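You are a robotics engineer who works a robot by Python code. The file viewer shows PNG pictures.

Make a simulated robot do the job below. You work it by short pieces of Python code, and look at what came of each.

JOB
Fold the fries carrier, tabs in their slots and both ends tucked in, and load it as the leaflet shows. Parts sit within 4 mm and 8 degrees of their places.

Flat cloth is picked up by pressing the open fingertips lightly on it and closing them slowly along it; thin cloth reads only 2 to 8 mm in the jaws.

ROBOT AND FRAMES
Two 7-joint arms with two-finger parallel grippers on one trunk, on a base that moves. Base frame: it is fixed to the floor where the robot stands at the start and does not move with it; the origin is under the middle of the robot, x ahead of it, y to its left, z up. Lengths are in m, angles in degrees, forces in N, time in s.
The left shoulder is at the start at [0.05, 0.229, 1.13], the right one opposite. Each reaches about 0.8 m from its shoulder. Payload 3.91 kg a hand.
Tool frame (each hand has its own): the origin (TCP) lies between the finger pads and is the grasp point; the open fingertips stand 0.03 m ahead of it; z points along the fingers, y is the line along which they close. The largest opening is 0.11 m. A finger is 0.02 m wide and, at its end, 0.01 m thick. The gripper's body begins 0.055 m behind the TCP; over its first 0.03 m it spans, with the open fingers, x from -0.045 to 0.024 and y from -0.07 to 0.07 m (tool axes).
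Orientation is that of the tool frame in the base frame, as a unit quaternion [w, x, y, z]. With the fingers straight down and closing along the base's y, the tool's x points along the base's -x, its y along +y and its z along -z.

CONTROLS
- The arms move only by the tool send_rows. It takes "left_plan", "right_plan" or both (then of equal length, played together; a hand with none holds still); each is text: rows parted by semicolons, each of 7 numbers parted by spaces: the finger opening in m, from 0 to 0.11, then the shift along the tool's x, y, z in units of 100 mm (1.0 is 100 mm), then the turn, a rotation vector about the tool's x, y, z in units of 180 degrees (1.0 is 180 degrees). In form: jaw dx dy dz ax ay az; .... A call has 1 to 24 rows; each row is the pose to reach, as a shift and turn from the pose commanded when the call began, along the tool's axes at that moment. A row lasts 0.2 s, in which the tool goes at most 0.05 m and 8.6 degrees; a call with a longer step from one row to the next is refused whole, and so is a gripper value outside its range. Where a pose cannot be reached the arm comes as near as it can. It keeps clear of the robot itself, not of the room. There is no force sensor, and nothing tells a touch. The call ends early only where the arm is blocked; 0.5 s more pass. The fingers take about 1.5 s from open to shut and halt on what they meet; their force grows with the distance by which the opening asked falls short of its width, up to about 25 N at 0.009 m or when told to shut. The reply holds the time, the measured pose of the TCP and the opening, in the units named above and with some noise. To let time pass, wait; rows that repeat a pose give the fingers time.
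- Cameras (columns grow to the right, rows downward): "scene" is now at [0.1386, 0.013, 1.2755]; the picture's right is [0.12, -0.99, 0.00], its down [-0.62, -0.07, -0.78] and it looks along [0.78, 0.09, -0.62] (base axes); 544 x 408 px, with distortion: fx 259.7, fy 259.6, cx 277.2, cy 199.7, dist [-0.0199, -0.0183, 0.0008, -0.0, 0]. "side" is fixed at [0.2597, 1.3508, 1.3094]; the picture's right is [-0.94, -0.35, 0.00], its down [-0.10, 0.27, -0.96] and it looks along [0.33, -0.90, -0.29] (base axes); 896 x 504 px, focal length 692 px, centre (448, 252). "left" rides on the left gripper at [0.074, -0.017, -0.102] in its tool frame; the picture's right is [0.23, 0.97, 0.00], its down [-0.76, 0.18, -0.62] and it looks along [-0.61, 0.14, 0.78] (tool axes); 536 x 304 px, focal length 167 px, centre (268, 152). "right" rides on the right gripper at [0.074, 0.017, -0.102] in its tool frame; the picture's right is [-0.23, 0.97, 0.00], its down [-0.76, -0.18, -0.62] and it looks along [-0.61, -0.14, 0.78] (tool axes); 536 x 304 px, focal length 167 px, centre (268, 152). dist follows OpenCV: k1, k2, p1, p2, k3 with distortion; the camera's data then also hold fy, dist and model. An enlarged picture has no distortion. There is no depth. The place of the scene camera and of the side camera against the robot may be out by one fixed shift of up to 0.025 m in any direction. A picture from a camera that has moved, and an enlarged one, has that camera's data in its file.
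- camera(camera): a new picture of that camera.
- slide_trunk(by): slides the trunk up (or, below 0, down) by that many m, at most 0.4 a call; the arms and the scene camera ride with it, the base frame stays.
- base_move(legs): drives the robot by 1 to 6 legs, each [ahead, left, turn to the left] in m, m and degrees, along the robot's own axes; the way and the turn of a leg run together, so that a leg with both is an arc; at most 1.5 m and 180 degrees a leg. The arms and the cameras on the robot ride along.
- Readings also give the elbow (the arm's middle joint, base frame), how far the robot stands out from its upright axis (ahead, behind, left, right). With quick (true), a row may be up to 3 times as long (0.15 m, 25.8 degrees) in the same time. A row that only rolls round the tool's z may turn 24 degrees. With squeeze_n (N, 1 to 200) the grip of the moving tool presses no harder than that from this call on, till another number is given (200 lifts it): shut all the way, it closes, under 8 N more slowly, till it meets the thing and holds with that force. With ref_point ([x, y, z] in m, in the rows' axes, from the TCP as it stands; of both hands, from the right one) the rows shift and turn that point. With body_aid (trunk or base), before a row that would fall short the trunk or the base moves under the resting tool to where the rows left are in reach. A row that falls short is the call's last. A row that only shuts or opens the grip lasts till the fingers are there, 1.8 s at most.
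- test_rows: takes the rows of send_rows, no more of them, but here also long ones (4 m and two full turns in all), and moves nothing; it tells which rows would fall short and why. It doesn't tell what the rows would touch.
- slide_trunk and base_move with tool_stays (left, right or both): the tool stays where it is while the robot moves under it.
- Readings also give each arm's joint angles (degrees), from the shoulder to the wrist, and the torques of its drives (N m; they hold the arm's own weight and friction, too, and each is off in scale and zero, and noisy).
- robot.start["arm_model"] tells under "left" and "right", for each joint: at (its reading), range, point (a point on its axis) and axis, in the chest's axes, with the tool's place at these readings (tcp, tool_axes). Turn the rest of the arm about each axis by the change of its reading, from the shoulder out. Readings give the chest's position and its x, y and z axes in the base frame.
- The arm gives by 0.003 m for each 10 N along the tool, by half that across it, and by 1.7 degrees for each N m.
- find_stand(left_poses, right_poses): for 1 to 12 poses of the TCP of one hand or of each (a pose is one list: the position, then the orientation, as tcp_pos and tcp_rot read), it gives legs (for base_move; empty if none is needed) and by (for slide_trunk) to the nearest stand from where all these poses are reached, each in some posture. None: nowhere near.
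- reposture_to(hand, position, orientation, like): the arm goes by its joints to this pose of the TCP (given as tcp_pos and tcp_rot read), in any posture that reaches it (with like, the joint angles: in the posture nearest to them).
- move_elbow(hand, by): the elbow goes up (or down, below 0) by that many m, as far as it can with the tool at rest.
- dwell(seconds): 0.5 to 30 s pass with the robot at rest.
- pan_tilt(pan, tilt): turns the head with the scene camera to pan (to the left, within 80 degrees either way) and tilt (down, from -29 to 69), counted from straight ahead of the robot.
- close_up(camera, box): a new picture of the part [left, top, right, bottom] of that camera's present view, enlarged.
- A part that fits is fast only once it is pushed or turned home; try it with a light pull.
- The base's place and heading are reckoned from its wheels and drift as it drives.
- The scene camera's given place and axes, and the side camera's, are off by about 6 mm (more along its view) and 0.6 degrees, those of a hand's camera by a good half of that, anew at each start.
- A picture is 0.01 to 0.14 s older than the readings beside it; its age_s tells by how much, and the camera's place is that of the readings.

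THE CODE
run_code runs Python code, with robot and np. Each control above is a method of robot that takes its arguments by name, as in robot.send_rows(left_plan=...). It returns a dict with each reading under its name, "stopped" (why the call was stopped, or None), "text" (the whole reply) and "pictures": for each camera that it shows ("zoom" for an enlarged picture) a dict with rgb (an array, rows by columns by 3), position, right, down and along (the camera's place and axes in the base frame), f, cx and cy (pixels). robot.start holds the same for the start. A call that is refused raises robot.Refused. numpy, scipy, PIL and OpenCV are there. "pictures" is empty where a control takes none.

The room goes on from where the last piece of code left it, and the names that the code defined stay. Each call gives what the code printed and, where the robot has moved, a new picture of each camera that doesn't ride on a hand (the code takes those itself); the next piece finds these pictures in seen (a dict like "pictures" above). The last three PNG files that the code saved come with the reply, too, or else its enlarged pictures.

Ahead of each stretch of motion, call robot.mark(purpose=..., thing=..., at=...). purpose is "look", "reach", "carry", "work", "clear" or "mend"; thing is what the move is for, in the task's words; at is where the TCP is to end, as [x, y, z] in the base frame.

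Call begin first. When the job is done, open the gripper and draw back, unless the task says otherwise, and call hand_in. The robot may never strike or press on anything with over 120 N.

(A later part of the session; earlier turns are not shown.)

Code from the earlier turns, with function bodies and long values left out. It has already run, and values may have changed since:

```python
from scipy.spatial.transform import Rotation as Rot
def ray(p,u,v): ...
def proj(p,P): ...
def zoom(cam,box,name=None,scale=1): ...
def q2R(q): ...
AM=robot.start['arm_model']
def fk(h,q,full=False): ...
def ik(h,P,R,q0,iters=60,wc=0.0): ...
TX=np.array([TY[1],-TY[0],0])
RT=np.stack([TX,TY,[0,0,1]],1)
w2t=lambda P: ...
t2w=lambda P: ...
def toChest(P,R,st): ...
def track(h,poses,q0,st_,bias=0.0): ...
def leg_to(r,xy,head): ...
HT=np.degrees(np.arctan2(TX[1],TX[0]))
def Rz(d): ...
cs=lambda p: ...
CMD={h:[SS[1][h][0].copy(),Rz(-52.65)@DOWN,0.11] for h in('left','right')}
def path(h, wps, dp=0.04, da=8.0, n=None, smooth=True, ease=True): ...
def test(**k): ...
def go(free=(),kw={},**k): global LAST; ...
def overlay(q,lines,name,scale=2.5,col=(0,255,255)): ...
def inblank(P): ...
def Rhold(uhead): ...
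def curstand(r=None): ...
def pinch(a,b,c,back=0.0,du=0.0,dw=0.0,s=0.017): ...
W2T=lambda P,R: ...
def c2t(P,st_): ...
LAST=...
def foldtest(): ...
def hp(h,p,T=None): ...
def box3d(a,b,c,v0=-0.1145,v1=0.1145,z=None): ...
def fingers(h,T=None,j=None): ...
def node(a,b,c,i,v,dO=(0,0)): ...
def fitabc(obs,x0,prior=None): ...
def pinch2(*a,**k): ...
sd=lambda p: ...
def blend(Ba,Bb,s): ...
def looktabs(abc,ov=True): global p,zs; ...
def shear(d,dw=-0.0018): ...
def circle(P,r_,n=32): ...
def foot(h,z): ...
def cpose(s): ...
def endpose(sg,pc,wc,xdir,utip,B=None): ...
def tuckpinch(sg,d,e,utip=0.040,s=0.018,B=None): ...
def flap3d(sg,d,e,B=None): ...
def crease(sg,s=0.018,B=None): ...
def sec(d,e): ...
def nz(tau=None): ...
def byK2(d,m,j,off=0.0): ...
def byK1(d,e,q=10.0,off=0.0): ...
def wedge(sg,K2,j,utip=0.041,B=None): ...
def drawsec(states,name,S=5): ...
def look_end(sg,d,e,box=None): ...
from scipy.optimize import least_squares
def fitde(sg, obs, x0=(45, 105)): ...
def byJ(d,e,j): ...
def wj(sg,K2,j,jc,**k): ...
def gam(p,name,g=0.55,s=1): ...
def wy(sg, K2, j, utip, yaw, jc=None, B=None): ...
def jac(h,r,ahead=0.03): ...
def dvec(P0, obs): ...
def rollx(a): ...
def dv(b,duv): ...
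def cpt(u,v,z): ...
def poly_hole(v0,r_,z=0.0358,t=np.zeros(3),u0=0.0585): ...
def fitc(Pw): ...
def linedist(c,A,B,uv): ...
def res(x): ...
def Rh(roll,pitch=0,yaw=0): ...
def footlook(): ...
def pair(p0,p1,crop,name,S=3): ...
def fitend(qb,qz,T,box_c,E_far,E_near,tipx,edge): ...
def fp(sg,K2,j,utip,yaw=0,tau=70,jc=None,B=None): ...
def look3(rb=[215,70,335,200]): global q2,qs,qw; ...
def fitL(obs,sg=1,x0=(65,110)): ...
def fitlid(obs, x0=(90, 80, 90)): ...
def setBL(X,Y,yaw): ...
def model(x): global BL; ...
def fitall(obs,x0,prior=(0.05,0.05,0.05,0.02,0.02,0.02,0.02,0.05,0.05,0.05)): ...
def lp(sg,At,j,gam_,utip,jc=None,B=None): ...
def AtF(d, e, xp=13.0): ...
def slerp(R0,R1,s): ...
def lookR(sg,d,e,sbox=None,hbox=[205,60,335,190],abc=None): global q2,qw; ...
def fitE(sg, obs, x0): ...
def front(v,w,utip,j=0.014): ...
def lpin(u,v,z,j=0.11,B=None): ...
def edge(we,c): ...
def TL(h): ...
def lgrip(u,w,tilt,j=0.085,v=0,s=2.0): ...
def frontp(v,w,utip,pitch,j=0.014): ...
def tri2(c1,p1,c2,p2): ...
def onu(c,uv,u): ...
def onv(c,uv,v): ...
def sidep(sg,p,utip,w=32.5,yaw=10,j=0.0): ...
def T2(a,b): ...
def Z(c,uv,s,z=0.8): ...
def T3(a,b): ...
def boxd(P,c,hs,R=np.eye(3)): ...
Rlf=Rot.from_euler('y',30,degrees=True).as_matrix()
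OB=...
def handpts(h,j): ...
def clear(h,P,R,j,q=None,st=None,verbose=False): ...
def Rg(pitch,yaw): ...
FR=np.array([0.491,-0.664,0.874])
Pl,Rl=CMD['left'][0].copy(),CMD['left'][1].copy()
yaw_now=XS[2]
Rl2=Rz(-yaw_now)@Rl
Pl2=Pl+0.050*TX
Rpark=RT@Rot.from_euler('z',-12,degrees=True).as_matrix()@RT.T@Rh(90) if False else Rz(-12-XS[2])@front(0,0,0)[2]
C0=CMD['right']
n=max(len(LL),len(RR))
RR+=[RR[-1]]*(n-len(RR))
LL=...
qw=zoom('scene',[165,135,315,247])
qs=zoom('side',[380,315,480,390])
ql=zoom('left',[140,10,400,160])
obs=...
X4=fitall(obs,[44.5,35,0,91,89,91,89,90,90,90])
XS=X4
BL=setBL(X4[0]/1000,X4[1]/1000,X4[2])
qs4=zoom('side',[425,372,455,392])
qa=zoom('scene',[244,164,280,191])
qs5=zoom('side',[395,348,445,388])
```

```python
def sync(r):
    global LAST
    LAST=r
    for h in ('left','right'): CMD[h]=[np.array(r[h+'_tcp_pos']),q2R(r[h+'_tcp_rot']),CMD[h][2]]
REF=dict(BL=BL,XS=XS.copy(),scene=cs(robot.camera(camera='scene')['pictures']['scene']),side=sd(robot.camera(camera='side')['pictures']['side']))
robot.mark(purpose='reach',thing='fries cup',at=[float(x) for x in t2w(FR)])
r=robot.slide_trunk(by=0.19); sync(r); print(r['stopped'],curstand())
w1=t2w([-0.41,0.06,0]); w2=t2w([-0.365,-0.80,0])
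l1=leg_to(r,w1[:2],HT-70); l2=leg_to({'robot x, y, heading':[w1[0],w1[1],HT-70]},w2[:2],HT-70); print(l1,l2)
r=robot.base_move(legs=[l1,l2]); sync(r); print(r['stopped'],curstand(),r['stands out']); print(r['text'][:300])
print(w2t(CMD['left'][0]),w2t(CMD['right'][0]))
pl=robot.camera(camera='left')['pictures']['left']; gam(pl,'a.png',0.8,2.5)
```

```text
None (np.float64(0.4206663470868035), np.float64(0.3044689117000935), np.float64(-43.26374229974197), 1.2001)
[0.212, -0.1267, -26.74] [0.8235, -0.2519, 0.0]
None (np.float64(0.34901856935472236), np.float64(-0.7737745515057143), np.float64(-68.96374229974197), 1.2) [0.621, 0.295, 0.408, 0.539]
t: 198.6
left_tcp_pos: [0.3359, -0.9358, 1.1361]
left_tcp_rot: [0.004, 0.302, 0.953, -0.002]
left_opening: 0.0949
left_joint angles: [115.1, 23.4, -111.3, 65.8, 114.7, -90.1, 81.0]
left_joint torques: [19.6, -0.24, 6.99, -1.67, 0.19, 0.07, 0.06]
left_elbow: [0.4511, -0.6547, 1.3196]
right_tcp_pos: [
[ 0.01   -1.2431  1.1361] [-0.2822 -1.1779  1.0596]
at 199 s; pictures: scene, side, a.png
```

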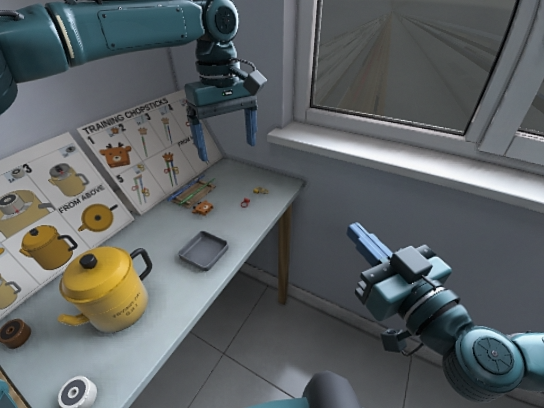

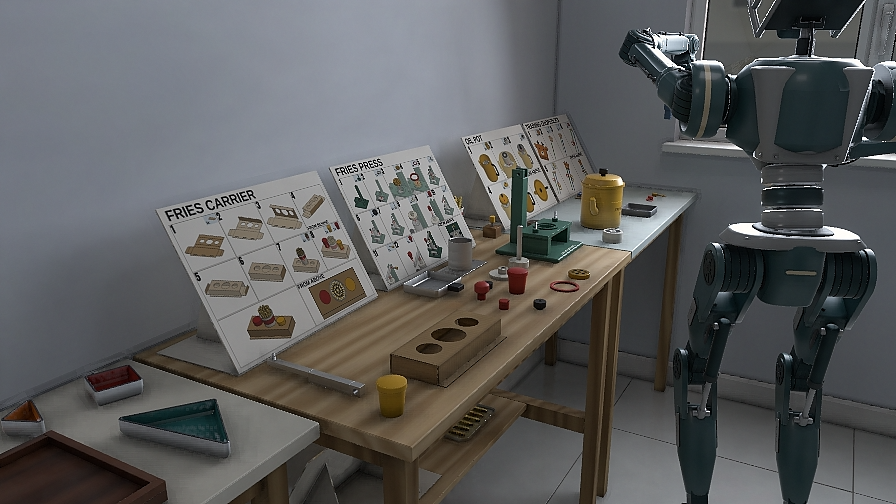

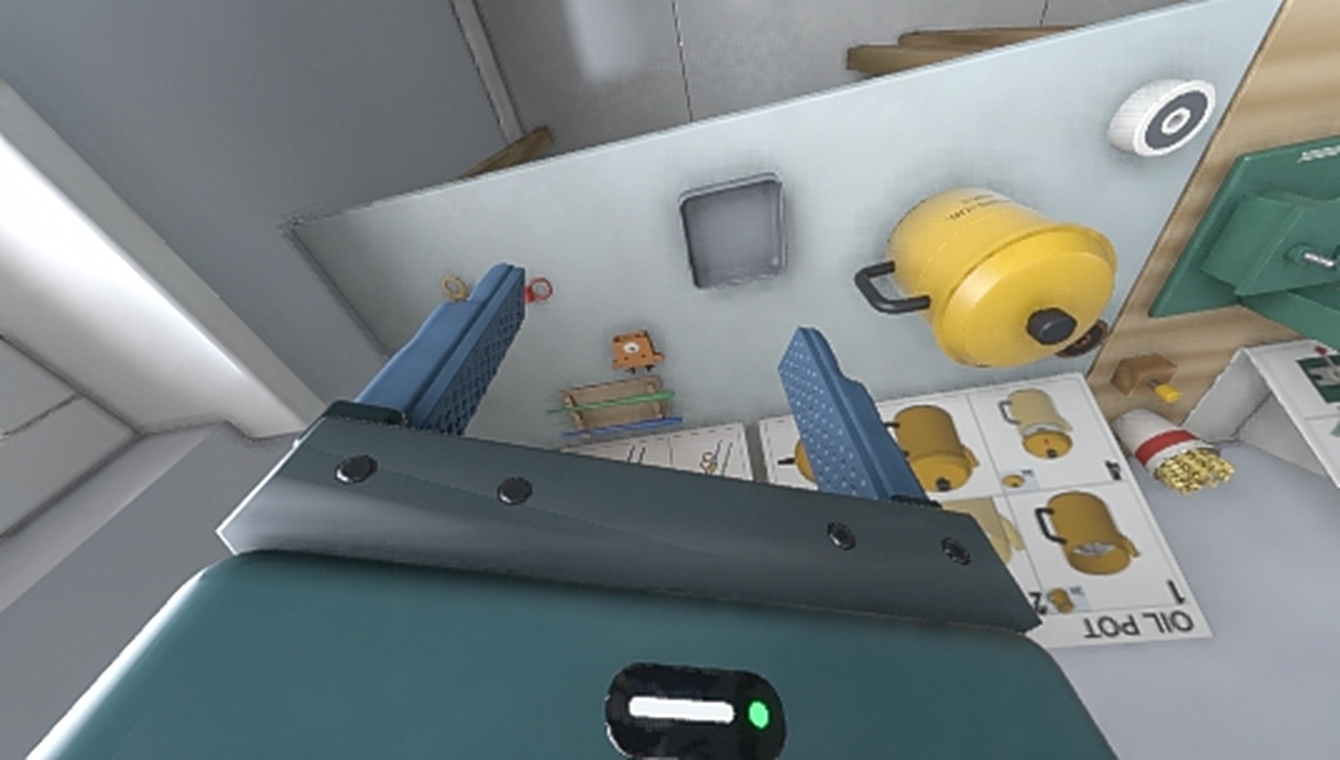

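```python
z1=zoom('left',[400,120,536,270]); gam(z1,'a.png',0.9,2.5)
cL=hp('left',z1,TL('left'))
known={'oilTL':(0.5337,-0.7949,1.0607),'pin':(0.3827,-0.7052,0.8595),'knob':(0.1536,-0.9675,0.9736),'pressfoot':(0.3787,-0.5952,0.8),'oilfoot':(0.3776,-0.78,0.8),'fr':(0.491,-0.664,0.88),'frb':(0.491,-0.664,0.8),'oilTR':(0.5335,-1.2249,1.0619)}
overlay(cL,[t2w(v)[None] for v in known.values()],'a.png',2.5,col=(255,0,255))
p1=robot.camera(camera='scene')['pictures']['scene']
overlay(cs(p1),[t2w(v)[None] for v in known.values()],'b.png',2.2,col=(255,0,255))
qz=zoom('side',[440,180,510,250]); gam(qz,'c.png',0.9,1.3)
```

```text
at 199 s; pictures: a.png, b.png, c.png
```

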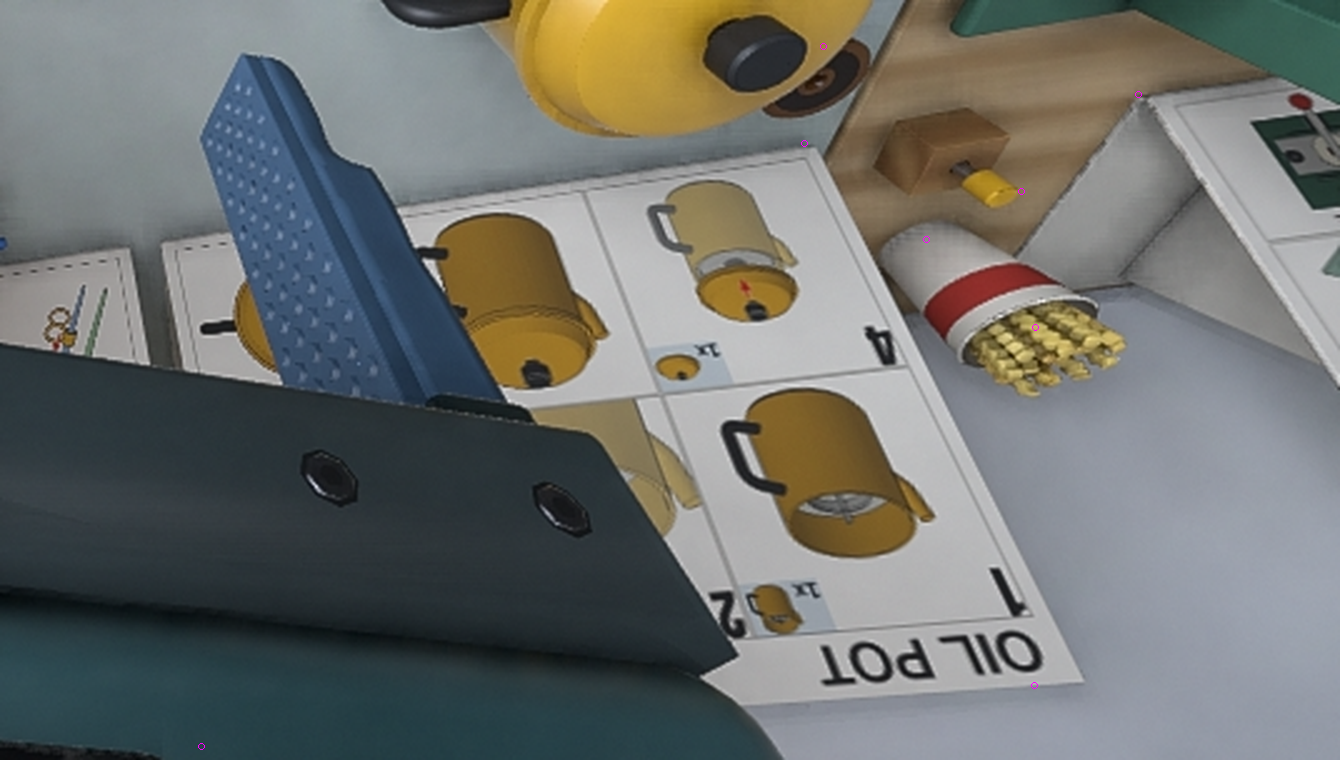

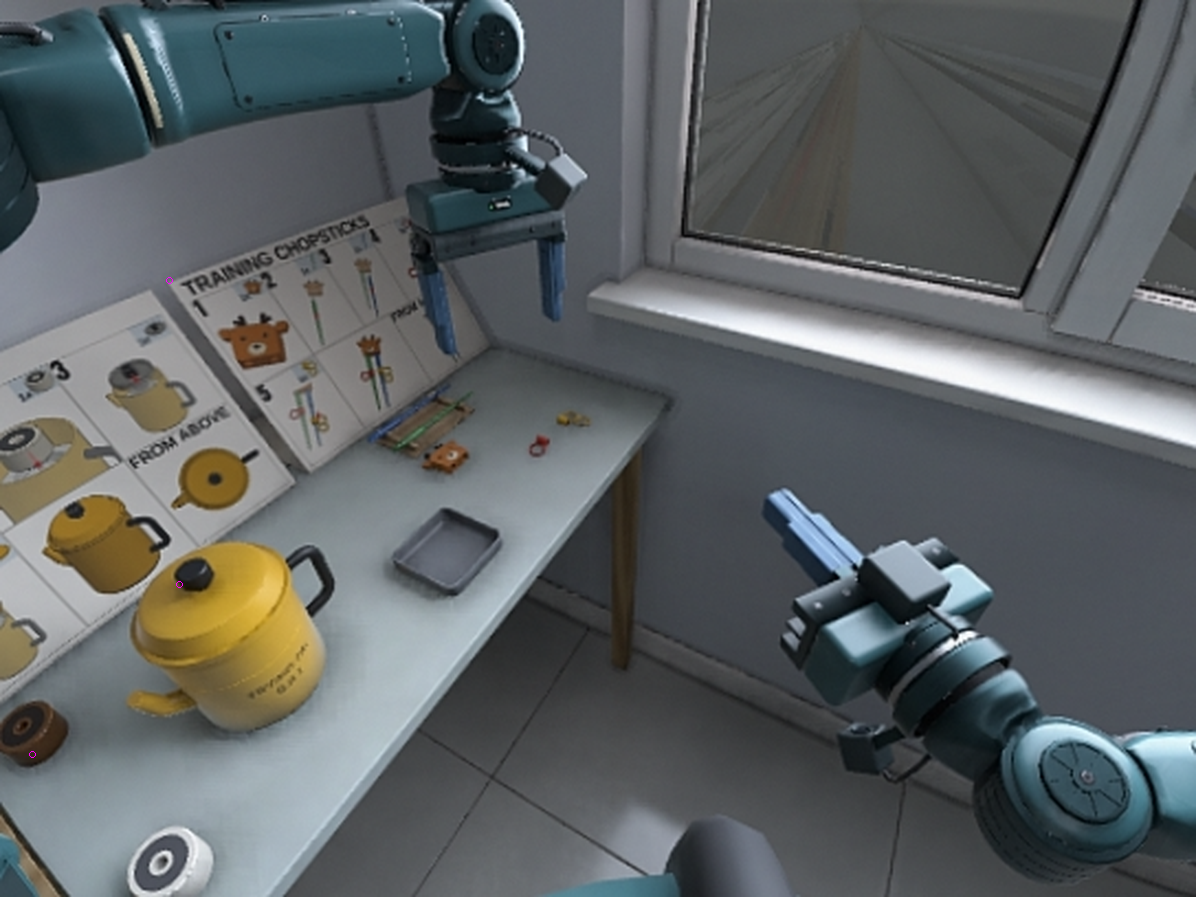

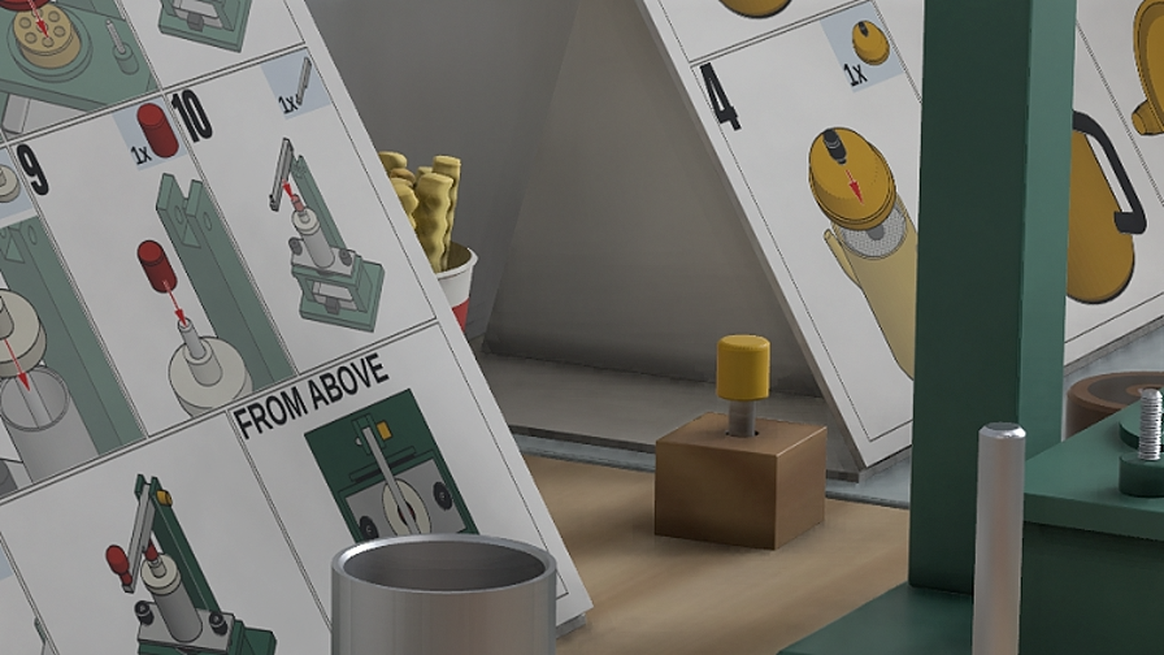

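```python
def W(j,P,R): return (j,t2w(P),RT@R)
def chk(h,rows,q0=None,st=None,show=True):
    st=st or curstand(); poses=[(w2t(P),RT.T@R) for j,P,R in rows]
    Q=track(h,poses,q0 if q0 is not None else LAST[h+'_joint angles'],st)
    for i,((j,_,_),(P,R)) in enumerate(zip(rows,poses)):
        c_=clear(h,P,R,j,None if Q is None else Q[i],st)
        if show: print(i,P.round(3),None if Q is None else Q[i].round(0),{k:round(v*1000) for k,v in c_.items() if v<0.08})
    return Q
print(np.allclose(RT@Rg(90,0),Rhold(-90),atol=1e-3))
RG=Rg(60,32); ax=RG[:,2]
V1=FR-0.16*ax
LL=path('left',[W(0.095,[0.20,-0.99,1.14],Rg(78,2)),W(0.095,[0.35,-0.79,1.10],Rg(65,26)),W(0.095,V1,RG)],dp=0.047)
print(len(LL)); Q=chk('left',LL); print(test(left=LL))
CMD0=CMD['left']; 
rows2=[W(0.095,FR-s*ax,RG) for s in (0.12,0.08,0.04,0)]
chk('left',rows2,Q[-1]); print(test(left=[LL[5],LL[10],LL[-1]]+rows2))
```

```text
True
17
0 [ 0.024 -1.224  1.136] None {}
1 [ 0.049 -1.191  1.137] None {}
2 [ 0.078 -1.153  1.137] None {}
3 [ 0.103 -1.119  1.138] None {}
4 [ 0.131 -1.082  1.139] None {}
5 [ 0.156 -1.048  1.139] None {}
6 [ 0.185 -1.011  1.14 ] None {}
7 [ 0.21  -0.977  1.137] None {}
8 [ 0.237 -0.94   1.13 ] None {}
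9 [ 0.262 -0.907  1.123] None {}
10 [ 0.29  -0.87   1.116] None {}
11 [ 0.315 -0.836  1.109] None {}
12 [ 0.343 -0.799  1.102] None {}
13 [ 0.366 -0.772  1.081] None {}
14 [ 0.39  -0.745  1.053] None {'oil': 65, 'col': 78}
15 [ 0.411 -0.72   1.027] None {'oil': 42, 'col': 79}
16 [ 0.423 -0.706  1.013] None {'press': 77, 'oil': 40, 'col': 73}
every row is in reach
Traceback (most recent call last):
  File "code170", line 16, in <module>
    chk('left',rows2,Q[-1]); print(test(left=[LL[5],LL[10],LL[-1]]+rows2))
                     ~^^^^
TypeError: 'NoneType' object is not subscriptable
at 199 s; pictures: scene, side
```

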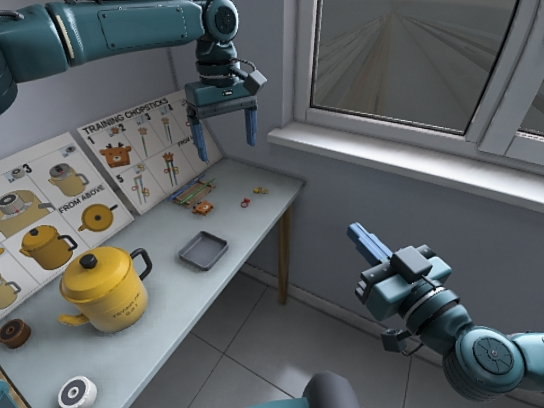

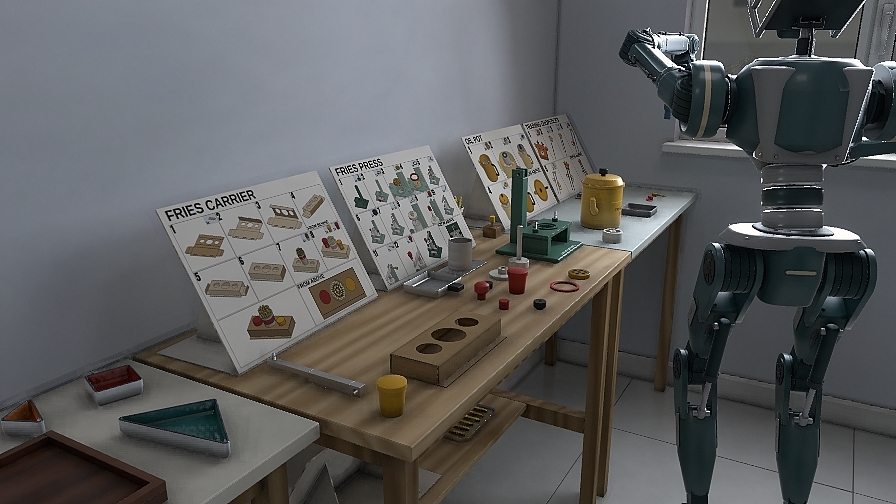

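```python
def chk(h,rows,q0=None,st=None,show=True):
    st=st or curstand(); q=np.array(q0 if q0 is not None else LAST[h+'_joint angles'],float); Q=[]
    for i,(j,P,R) in enumerate(rows):
        P,R=w2t(P),RT.T@R
        q,ep,er=ik(h,*toChest(P,R,st),q,iters=25); Q.append(q)
        c_=clear(h,P,R,j,q,st); _,_,pts,_=fk(h,q,True); el=Rot.from_euler('z',st[2],degrees=True).apply(pts[3])+[-st[0],st[1],st[3]]
        if show: print(i,P.round(3),q.round(0),round(ep,3),el.round(2),{k:round(v*1000) for k,v in c_.items() if v<0.08})
    return np.array(Q)
Q=chk('left',LL); chk('left',rows2,Q[-1]); print(test(left=[LL[5],LL[10],LL[-1]]+rows2))
```

```text
0 [ 0.024 -1.224  1.136] [ 116.   28. -110.   71.  112.  -90.   84.] 0.0 [ 0.1  -0.93  1.32] {}
1 [ 0.049 -1.191  1.137] [ 118.   36. -110.   80.  109.  -91.   89.] 0.0 [ 0.12 -0.9   1.32] {}
2 [ 0.078 -1.153  1.137] [ 120.   44. -111.   88.  106.  -92.   93.] 0.0 [ 0.14 -0.86  1.31] {}
3 [ 0.103 -1.119  1.138] [ 121.   51. -111.   94.  104.  -94.   96.] 0.0 [ 0.16 -0.83  1.3 ] {}
4 [ 0.131 -1.082  1.139] [ 123.   58. -111.   99.  100.  -97.   98.] 0.0 [ 0.17 -0.79  1.29] {}
5 [ 0.156 -1.048  1.139] [ 125.   65. -111.  103.   97. -100.   99.] 0.0 [ 0.18 -0.76  1.28] {}
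6 [ 0.185 -1.011  1.14 ] [ 126.   73. -110.  106.   93. -104.   99.] 0.0 [ 0.19 -0.72  1.26] {}
7 [ 0.21  -0.977  1.137] [ 127.   79. -108.  107.   89. -107.   98.] 0.0 [ 0.19 -0.69  1.24] {}
8 [ 0.237 -0.94   1.13 ] [ 126.   86. -107.  109.   83. -110.   96.] 0.0 [ 0.18 -0.66  1.22] {}
9 [ 0.262 -0.907  1.123] [ 125.   91. -104.  109.   78. -112.   93.] 0.0 [ 0.18 -0.64  1.2 ] {}
10 [ 0.29  -0.87   1.116] [ 122.   97. -101.  108.   72. -113.   90.] 0.0 [ 0.17 -0.62  1.19] {}
11 [ 0.315 -0.836  1.109] [ 118.  101.  -98.  107.   67. -112.   87.] 0.0 [ 0.16 -0.6   1.18] {}
12 [ 0.343 -0.799  1.102] [ 115.  105.  -95.  104.   62. -109.   84.] 0.0 [ 0.15 -0.58  1.17] {}
13 [ 0.366 -0.772  1.081] [ 110.  108.  -95.  101.   60. -104.   82.] 0.0 [ 0.14 -0.56  1.17] {}
14 [ 0.39  -0.745  1.053] [106. 110. -97.  97.  58. -96.  81.] 0.0 [ 0.13 -0.55  1.17] {'oil': 65, 'col': 78}
15 [ 0.411 -0.72   1.027] [103. 111. -99.  93.  57. -89.  81.] 0.0 [ 0.13 -0.55  1.18] {'oil': 42, 'col': 79}
16 [ 0.423 -0.706  1.013] [ 101.  111. -100.   90.   57.  -85.   81.] 0.0 [ 0.13 -0.55  1.18] {'press': 77, 'oil': 40, 'col': 73}
0 [ 0.44  -0.696  0.978] [  99.  109. -105.   84.   58.  -77.   82.] 0.0 [ 0.13 -0.55  1.18] {'press': 46, 'oil': 34, 'col': 72}
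1 [ 0.457 -0.685  0.943] [  96.  106. -111.   77.   61.  -68.   82.] 0.0 [ 0.14 -0.57  1.19] {'press': 22, 'oil': 34, 'col': 73, 'pin': 79}
2 [ 0.474 -0.675  0.909] [  94.  102. -118.   69.   66.  -58.   81.] 0.0 [ 0.15 -0.59  1.19] {'press': 15, 'oil': 33, 'col': 53, 'pin': 77, 'wall': 65}
3 [ 0.491 -0.664  0.874] [  89.   95. -127.   58.   77.  -47.   80.] 0.0 [ 0.17 -0.62  1.19] {'press': 15, 'oil': 33, 'col': 40, 'pin': 50, 'wall': 48}
every row is in reach
at 199 s; pictures: scene, side
```

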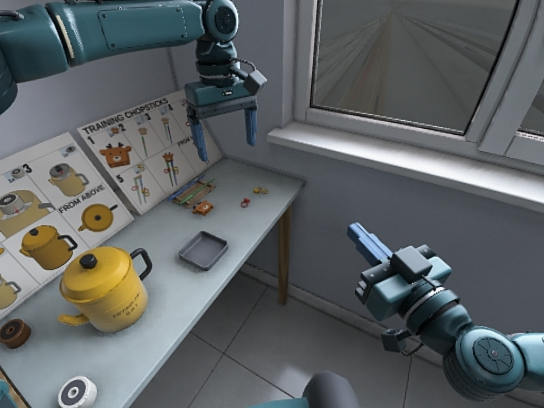

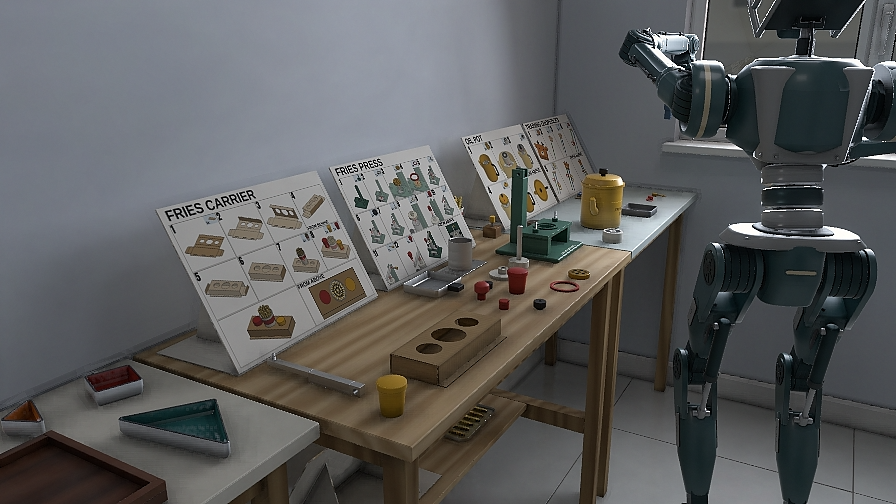

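```python
V1=FR-0.17*ax
LL=path('left',[W(0.095,[0.21,-1.0,1.115],Rg(68,2)),W(0.095,[0.36,-0.78,1.085],Rg(60,27)),W(0.095,V1,RG)],dp=0.047)
Q=chk('left',LL,show=False); print(Q[:,5].round(0)); tt=test(left=LL); print(tt)
if 'every' in tt:
    r=go(left=LL)
    print(w2t(r['left_elbow']))
    pl2=robot.camera(camera='left')['pictures']['left']; gam(pl2,'a.png',0.8,2.5)
    z2=zoom('left',[190,30,370,170]); gam(z2,'b.png',0.9,2.5)
    qz=zoom('side',[420,120,560,260]); gam(qz,'c.png',0.8,1.5)
```

```text
[ -90.  -90.  -91.  -93.  -96.  -99. -102. -105. -107. -109. -109. -108. -105.  -99.  -91.  -87.]
every row is in reach
left at [ 0.4217 -0.7089  1.0213] err mm [2.8 0.1 0.1] deg [0.02 0.37 0.04] open 0.0949 q [123.3, 112.9, -110.3, 90.0, 48.2, -94.0, 75.2] tq [2.06, -5.48, 8.07, 1.58, -0.27, 0.13, 0.06]
right at [-0.2809 -1.1769  1.0594] err mm [ 1.2  1.  -0.2] deg [0. 0. 0.] open 0.0 q [66.3, 56.4, -103.3, 141.9, 140.1, 59.1, -79.6] tq [7.54, 1.58, 4.28, 4.09, -0.99, 0.15, -0.09]
t 202.1 chest [0.0592, -0.4153, 1.1972] stopped None ["left joints allow a turn about the tool's z of: [250.0, -110.0]"]
[ 0.1279 -0.5582  1.1355]
at 202 s; pictures: scene, side, a.png, b.png, c.png
```

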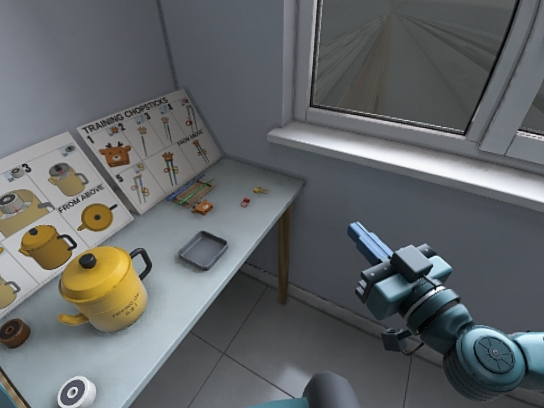

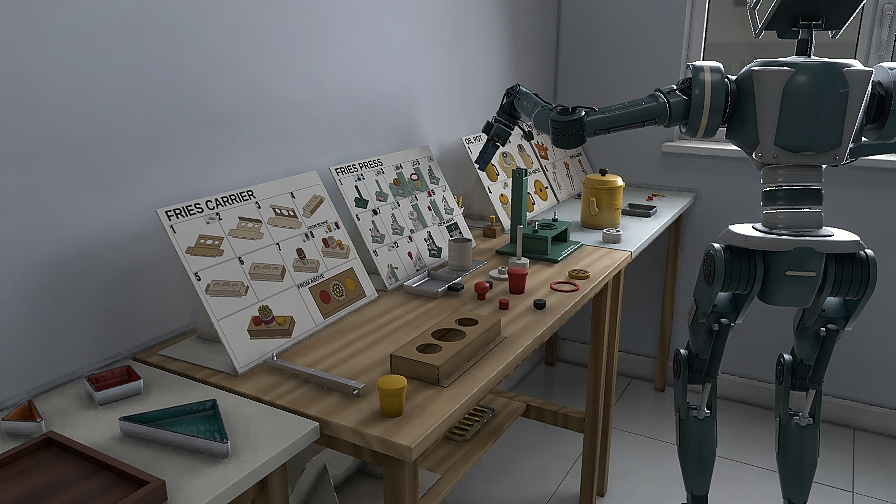

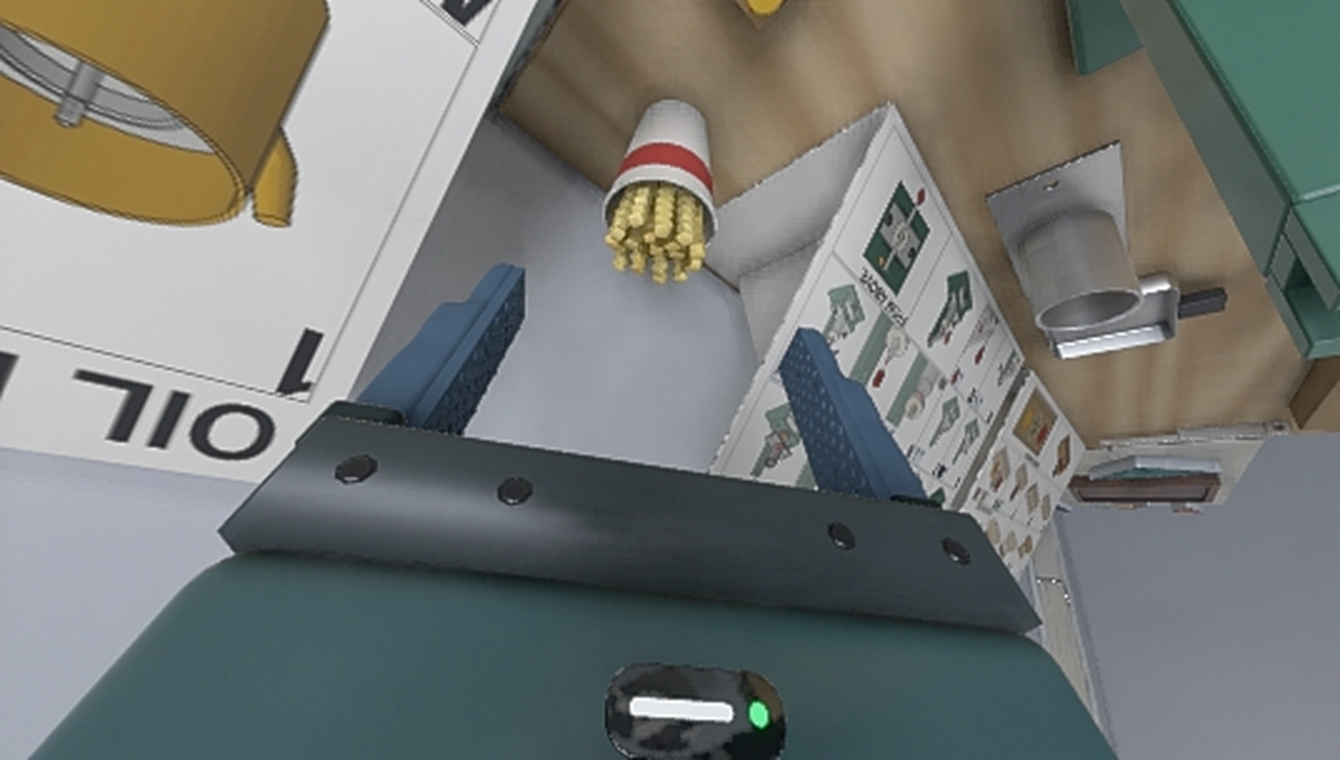

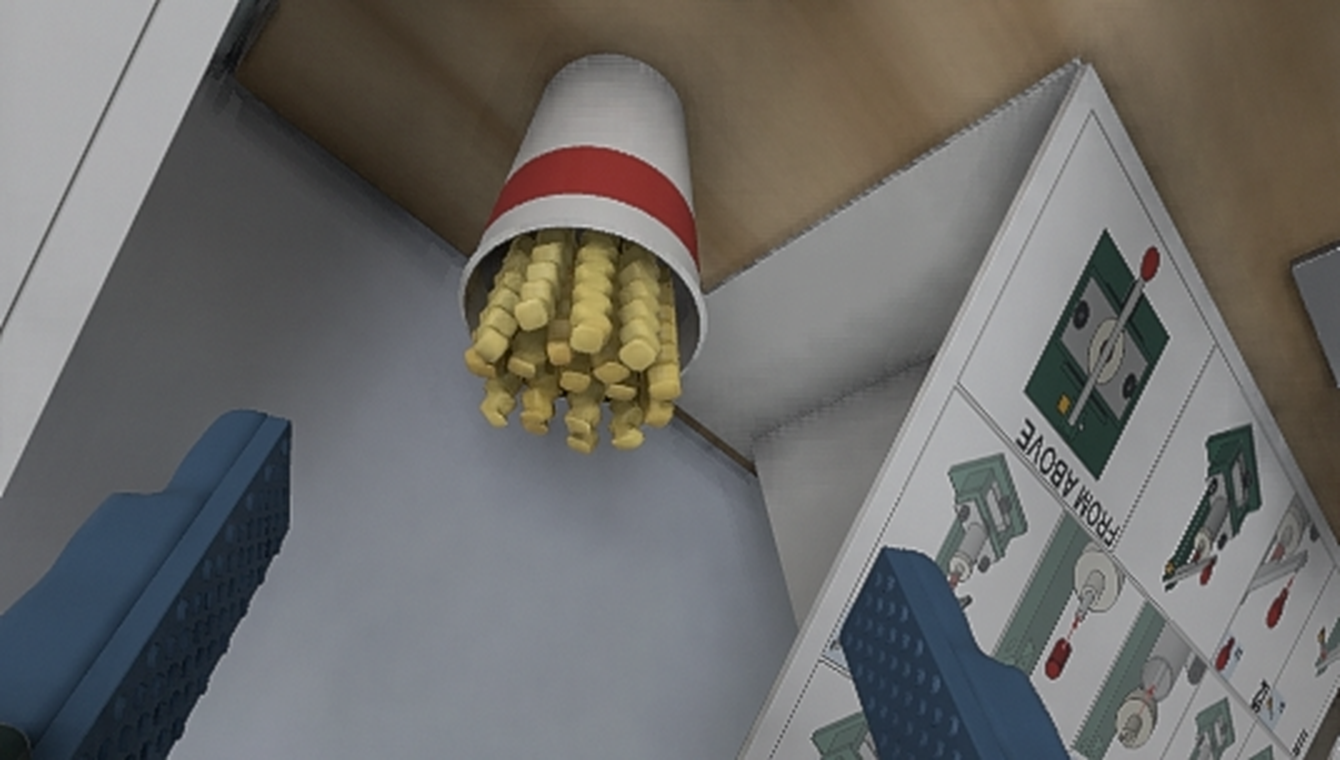

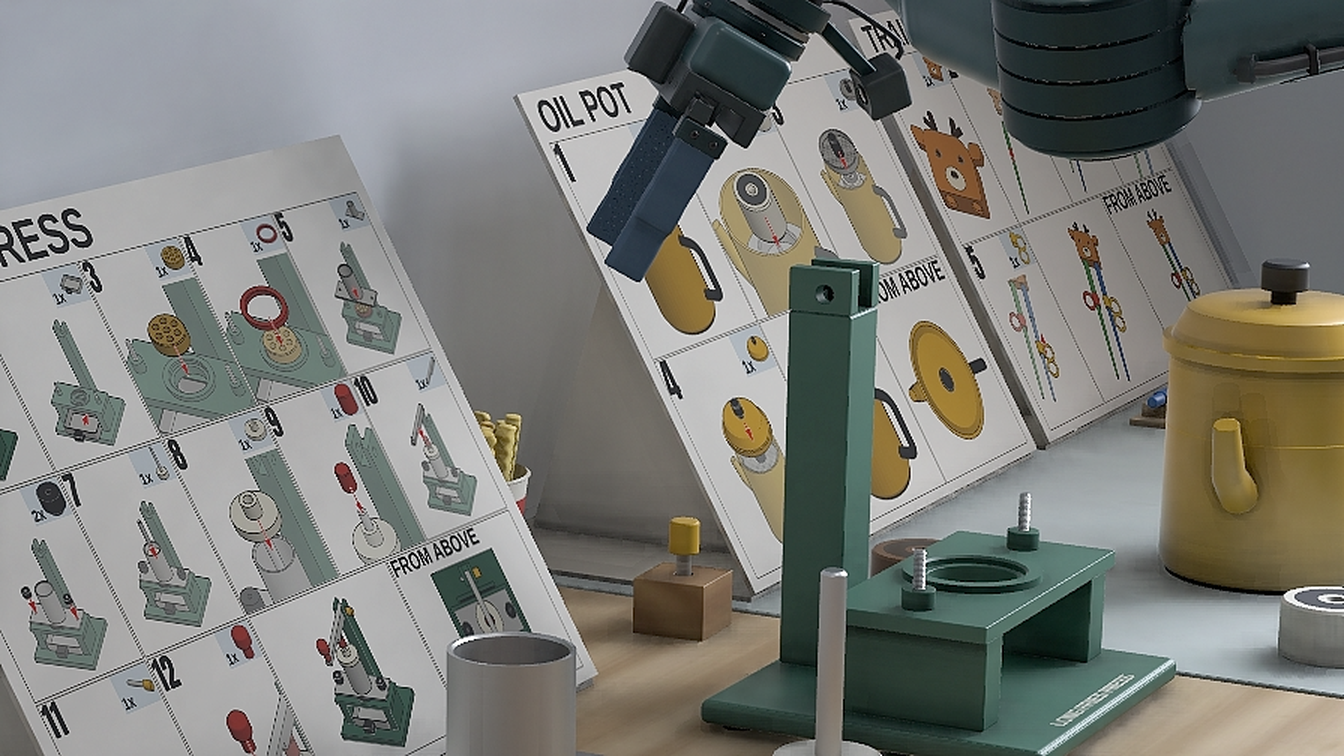

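```python
from scipy.spatial import ConvexHull
c2=hp('left',z2,TL('left')); c2f=hp('left',pl2,TL('left'))
def ring(X,Y,z,r,n=72):
    a=np.linspace(0,2*np.pi,n+1); return np.array([t2w([X+r*np.cos(t),Y+r*np.sin(t),z]) for t in a])
def hulld(c,pts3,uv):
    U=proj(c,pts3); H=ConvexHull(U); return (np.array(uv)@H.equations[:,:2].T+H.equations[:,2]).max(1)
o2=np.array([(560,72),(585,57),(610,54),(640,60),(668,80),(682,110),(690,190),(530,125),(495,205),(459,297),(708,318),(700,350),(466,328)])/2.5
o1=np.array([(882,258),(900,235),(925,222),(945,222),(965,228),(1020,260),(905,295),(940,335),(1098,305),(968,364)])/2.5
def res(x):
    P=np.vstack([ring(x[0],x[1],0.8,x[2]),ring(x[0],x[1],x[4],x[3])])
    near=proj(c2,ring(x[0],x[1],x[4],x[3]-0.0015,360)); d=np.linalg.norm(near-np.array((575,227))/2.5,axis=1).min()
    return np.r_[hulld(c2,P,o2),0.5*hulld(cL,P,o1),d]
s=least_squares(res,[0.491,-0.664,0.024,0.035,0.88],x_scale=0.001,diff_step=1e-4); print(s.x.round(4),s.fun.round(1)); FC=s.x
overlay(c2,[ring(FC[0],FC[1],0.8,FC[2]),ring(FC[0],FC[1],FC[4],FC[3]),ring(FC[0],FC[1],0.912,0.029)],'b.png',2.5)
print('press foot',Z(c2,(1080,60),2.5),Z(c2,(1088,66),2.5,0.803))
def onplane(c,uv,s,P0,n):
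    o,d=ray(c,uv[0]/s,uv[1]/s); P0=t2w(P0); n=RT@np.array(n); return w2t(o+d*((P0-o)@n)/(d@n)).round(4)
f0=Z(c2,(1088,66),2.5,0.803); nl=[np.cos(np.radians(30)),0,-np.sin(np.radians(30))]
for uv in ((955,385),(742,760)): print('press edge',onplane(c2,uv,2.5,f0,nl))
for uv in ((537,0),(440,200),(352,395)): print('oil edge',onplane(c2f,uv,2.5,f0,nl))
print('table corner',Z(c2,(235,75),2.5),'back edge',Z(c2,(755,475),2.5))
print('pin',Z(c2f,(765,2),2.5,0.8595)); print('column top',[Z(c2f,uv,2.5,1.013) for uv in ((1308,358),(1335,345))])
print('press base',Z(c2f,(1083,73),2.5,0.81))
```

```text
[ 0.5005 -0.6607  0.0234  0.0355  0.8816] [-0.3 -0.1 -0.2  0.2  0.4 -0.3 -0.8  0.1 -0.1  0.1  1.  -0.3 -0.4  0.9  1.1  1.3  0.5  0.1 -0.1  1.   0.6 -0.3 -0.1  0.4]
press foot [ 0.3859 -0.5855  0.8   ] [ 0.3844 -0.5845  0.803 ]
press edge [ 0.4315 -0.5755  0.8846]
press edge [ 0.4939 -0.5865  0.9927]
oil edge [ 0.4392 -0.7715  0.898 ]
oil edge [ 0.4778 -0.7724  0.9648]
oil edge [ 0.5158 -0.7716  1.0305]
table corner [ 0.5785 -0.754   0.8   ] back edge [ 0.5835 -0.4795  0.8   ]
pin [ 0.3939 -0.7025  0.8595]
column top [array([ 0.2991, -0.6211,  1.013 ]), array([ 0.2965, -0.627 ,  1.013 ])]
press base [ 0.3045 -0.5422  0.81  ]
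at 202 s; pictures: b.png
```

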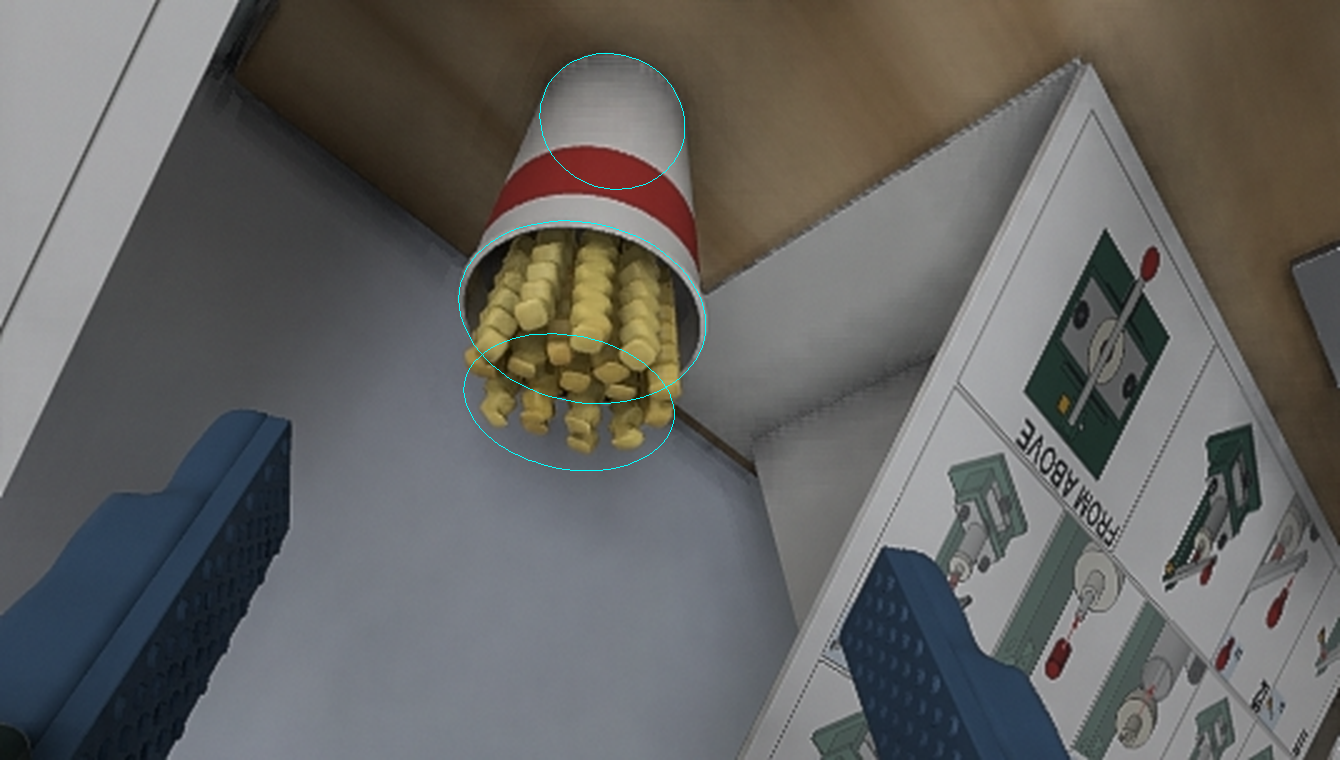

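```python
OB0=dict(OB)
OB={k:(np.array(v[0])+[0.008,0.010 if k in('press','oil') else 0.006,0],v[1],v[2]) for k,v in OB0.items()}
OB['press']=(np.array([0.4635,-0.586+0.212,0.931]),OB0['press'][1],Rlf); OB['oil']=(np.array([0.4635,-0.7715-0.22,0.931]),OB0['oil'][1],Rlf); OB['wall']=((0.635,-0.5,1.0),(0.05,2,1),np.eye(3))
FR=np.array([FC[0],FC[1],0.881])
st=curstand()
def swivel(h,P,R,q0,dz):
    # posture with elbow raised by dz
    q=np.array(q0,float); Pc,Rc=toChest(P,R,st); z0=fk(h,q,True)[2][3][2]
    def res(q):
        p_,R_,pts,_=fk(h,q,True); return np.r_[(p_-Pc)*100,Rot.from_matrix(Rc@R_.T).as_rotvec()*30,(pts[3][2]-z0-dz)*30]
    rg=np.array(AM[h]['range']); s=least_squares(res,np.clip(q,rg[:,0]+.1,rg[:,1]-.1),bounds=(rg[:,0],rg[:,1])); return s.x
def chk2(h,poses,q0,j):
    Q=track(h,poses,q0,st)
    if Q is None: print('none'); return
    for (P,R),q in zip(poses,Q):
        c_=clear(h,P,R,j,q,st); pts=fk(h,q,True)[2]; el=Rot.from_euler('z',st[2],degrees=True).apply(pts[3])+[-st[0],st[1],st[3]]
        print(P.round(3),q.round(0),el.round(3),{k:round(v*1000) for k,v in c_.items() if v<0.08})
poses=[(FR-s*ax,RG) for s in (0.16,0.12,0.08,0.04,0)]
for dz in (0,0.06,0.12):
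    q0=swivel('left',w2t(CMD['left'][0]),RG,LAST['left_joint angles'],dz); print(dz,q0.round(0)); chk2('left',poses,q0,0.092)
for el in (1.10,1.14,1.18,1.22):
    q=track('left',poses,LAST['left_joint angles'],st)[-1]; z0=fk('left',q,True)[2][3][2]+st[3]
    q=swivel('left',FR,RG,q,el-z0); print(el,q.round(0),round(clear('left',FR,RG,0.092,q,st)['col']*1000))
```

```text
0 [ 123.  113. -110.   91.   48.  -94.   76.]
none
0.06 [ 91. 111. -93.  91.  60. -84.  83.]
[ 0.433 -0.703  1.02 ] [ 91. 110. -93.  87.  60. -82.  81.] [ 0.13  -0.551  1.195] {'oil': 33, 'col': 79}
[ 0.45  -0.692  0.985] [ 90. 108. -99.  81.  61. -75.  80.] [ 0.136 -0.558  1.194] {'press': 57, 'oil': 26, 'col': 77}
[ 0.467 -0.682  0.95 ] [  90.  105. -106.   74.   64.  -67.   80.] [ 0.144 -0.571  1.192] {'press': 36, 'oil': 26, 'col': 77, 'wall': 69}
[ 0.484 -0.671  0.916] [  89.  101. -113.   66.   69.  -58.   79.] [ 0.156 -0.591  1.19 ] {'press': 29, 'oil': 24, 'col': 60, 'pin': 78, 'wall': 52}
[ 0.501 -0.661  0.881] [  87.   94. -124.   55.   80.  -48.   76.] [ 0.17  -0.621  1.186] {'press': 27, 'oil': 24, 'col': 45, 'pin': 58, 'wall': 35}
0.12 [ 58. 112. -74.  91.  71. -73.  88.]
[ 0.433 -0.703  1.02 ] [ 58. 111. -74.  87.  71. -72.  86.] [ 0.132 -0.561  1.251] {'oil': 33, 'col': 79}
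[ 0.45  -0.692  0.985] [ 57. 108. -80.  81.  72. -65.  85.] [ 0.14  -0.571  1.242] {'press': 57, 'oil': 26, 'col': 77}
[ 0.467 -0.682  0.95 ] [ 57. 104. -85.  74.  73. -59.  84.] [ 0.151 -0.585  1.23 ] {'press': 36, 'oil': 26, 'col': 77, 'wall': 69}
[ 0.484 -0.671  0.916] [ 56. 100. -90.  66.  77. -52.  81.] [ 0.162 -0.603  1.215] {'press': 29, 'oil': 24, 'col': 68, 'pin': 78, 'wall': 52}
[ 0.501 -0.661  0.881] [ 54.  93. -95.  55.  84. -46.  77.] [ 0.173 -0.627  1.195] {'press': 27, 'oil': 24, 'col': 48, 'pin': 58, 'wall': 35}
Traceback (most recent call last):
  File "code174", line 22, in <module>
    q=track('left',poses,LAST['left_joint angles'],st)[-1]; z0=fk('left',q,True)[2][3][2]+st[3]
      ~~~~~~~~~~~~~~~~~~~~~~~~~~~~~~~~~~~~~~~~~~~~~~~~^^^^
TypeError: 'NoneType' object is not subscriptable
at 202 s; pictures: none, as the robot has not moved
```

```python
robot.mark(purpose='reach',thing='fries cup',at=[float(x) for x in t2w(FR)])
r=robot.move_elbow(hand='left',by=0.08); LAST=r; print(r['stopped'],w2t(r['left_elbow']),r['left_joint angles'],(np.array(r['left_tcp_pos'])-CMD['left'][0]).round(4))
CMD['left']=[np.array(r['left_tcp_pos']),q2R(r['left_tcp_rot']),0.095] if np.linalg.norm(np.array(r['left_tcp_pos'])-CMD['left'][0])>0.005 else CMD['left']
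LL=path('left',[W(0.095,FR-0.125*ax,RG),W(0.095,FR-0.065*ax,RG)],dp=0.035)
tt=test(left=LL); print(tt)
if 'every' in tt and w2t(r['left_elbow'])[2]>1.18:
    r=go(left=LL); print(w2t(r['left_elbow']))
    z3=zoom('left',[150,0,400,170]); gam(z3,'b.png',0.9,2.5)
    qz=zoom('side',[420,120,560,260]); gam(qz,'c.png',0.8,1.5)
    c3=hp('left',z3,TL('left')); overlay(c3,[ring(FC[0],FC[1],0.8,FC[2]),ring(FC[0],FC[1],FC[4],FC[3])],'a.png',2.5)
```

```text
None [ 0.1288 -0.547   1.2085] [84.6, 110.4, -89.2, 90.1, 62.2, -81.6, 83.8] [ 0.0026 -0.0004  0.0012]
every row is in reach
left at [ 0.4772 -0.6793  0.9381] err mm [ 4.2 -1.4  0.8] deg [ 0.02  0.13 -0.11] open 0.0949 q [80.8, 102.3, -103.3, 70.2, 68.4, -61.2, 80.0] tq [3.18, 2.84, 6.77, -0.31, -0.21, -0.02, 0.0]
right at [-0.2809 -1.1769  1.0595] err mm [ 1.2  1.  -0.1] deg [-0.08  0.02 -0.07] open 0.0 q [66.0, 56.4, -103.4, 141.7, 139.7, 59.0, -79.4] tq [7.82, 1.62, 4.43, 4.11, -1.0, 0.15, -0.07]
t 205.2 chest [0.0595, -0.4144, 1.1992] stopped None ["left joints allow a turn about the tool's z of: [250.0, -90.0]"]
[ 0.154  -0.5827  1.203 ]
at 205 s; pictures: scene, side, b.png, c.png, a.png
```

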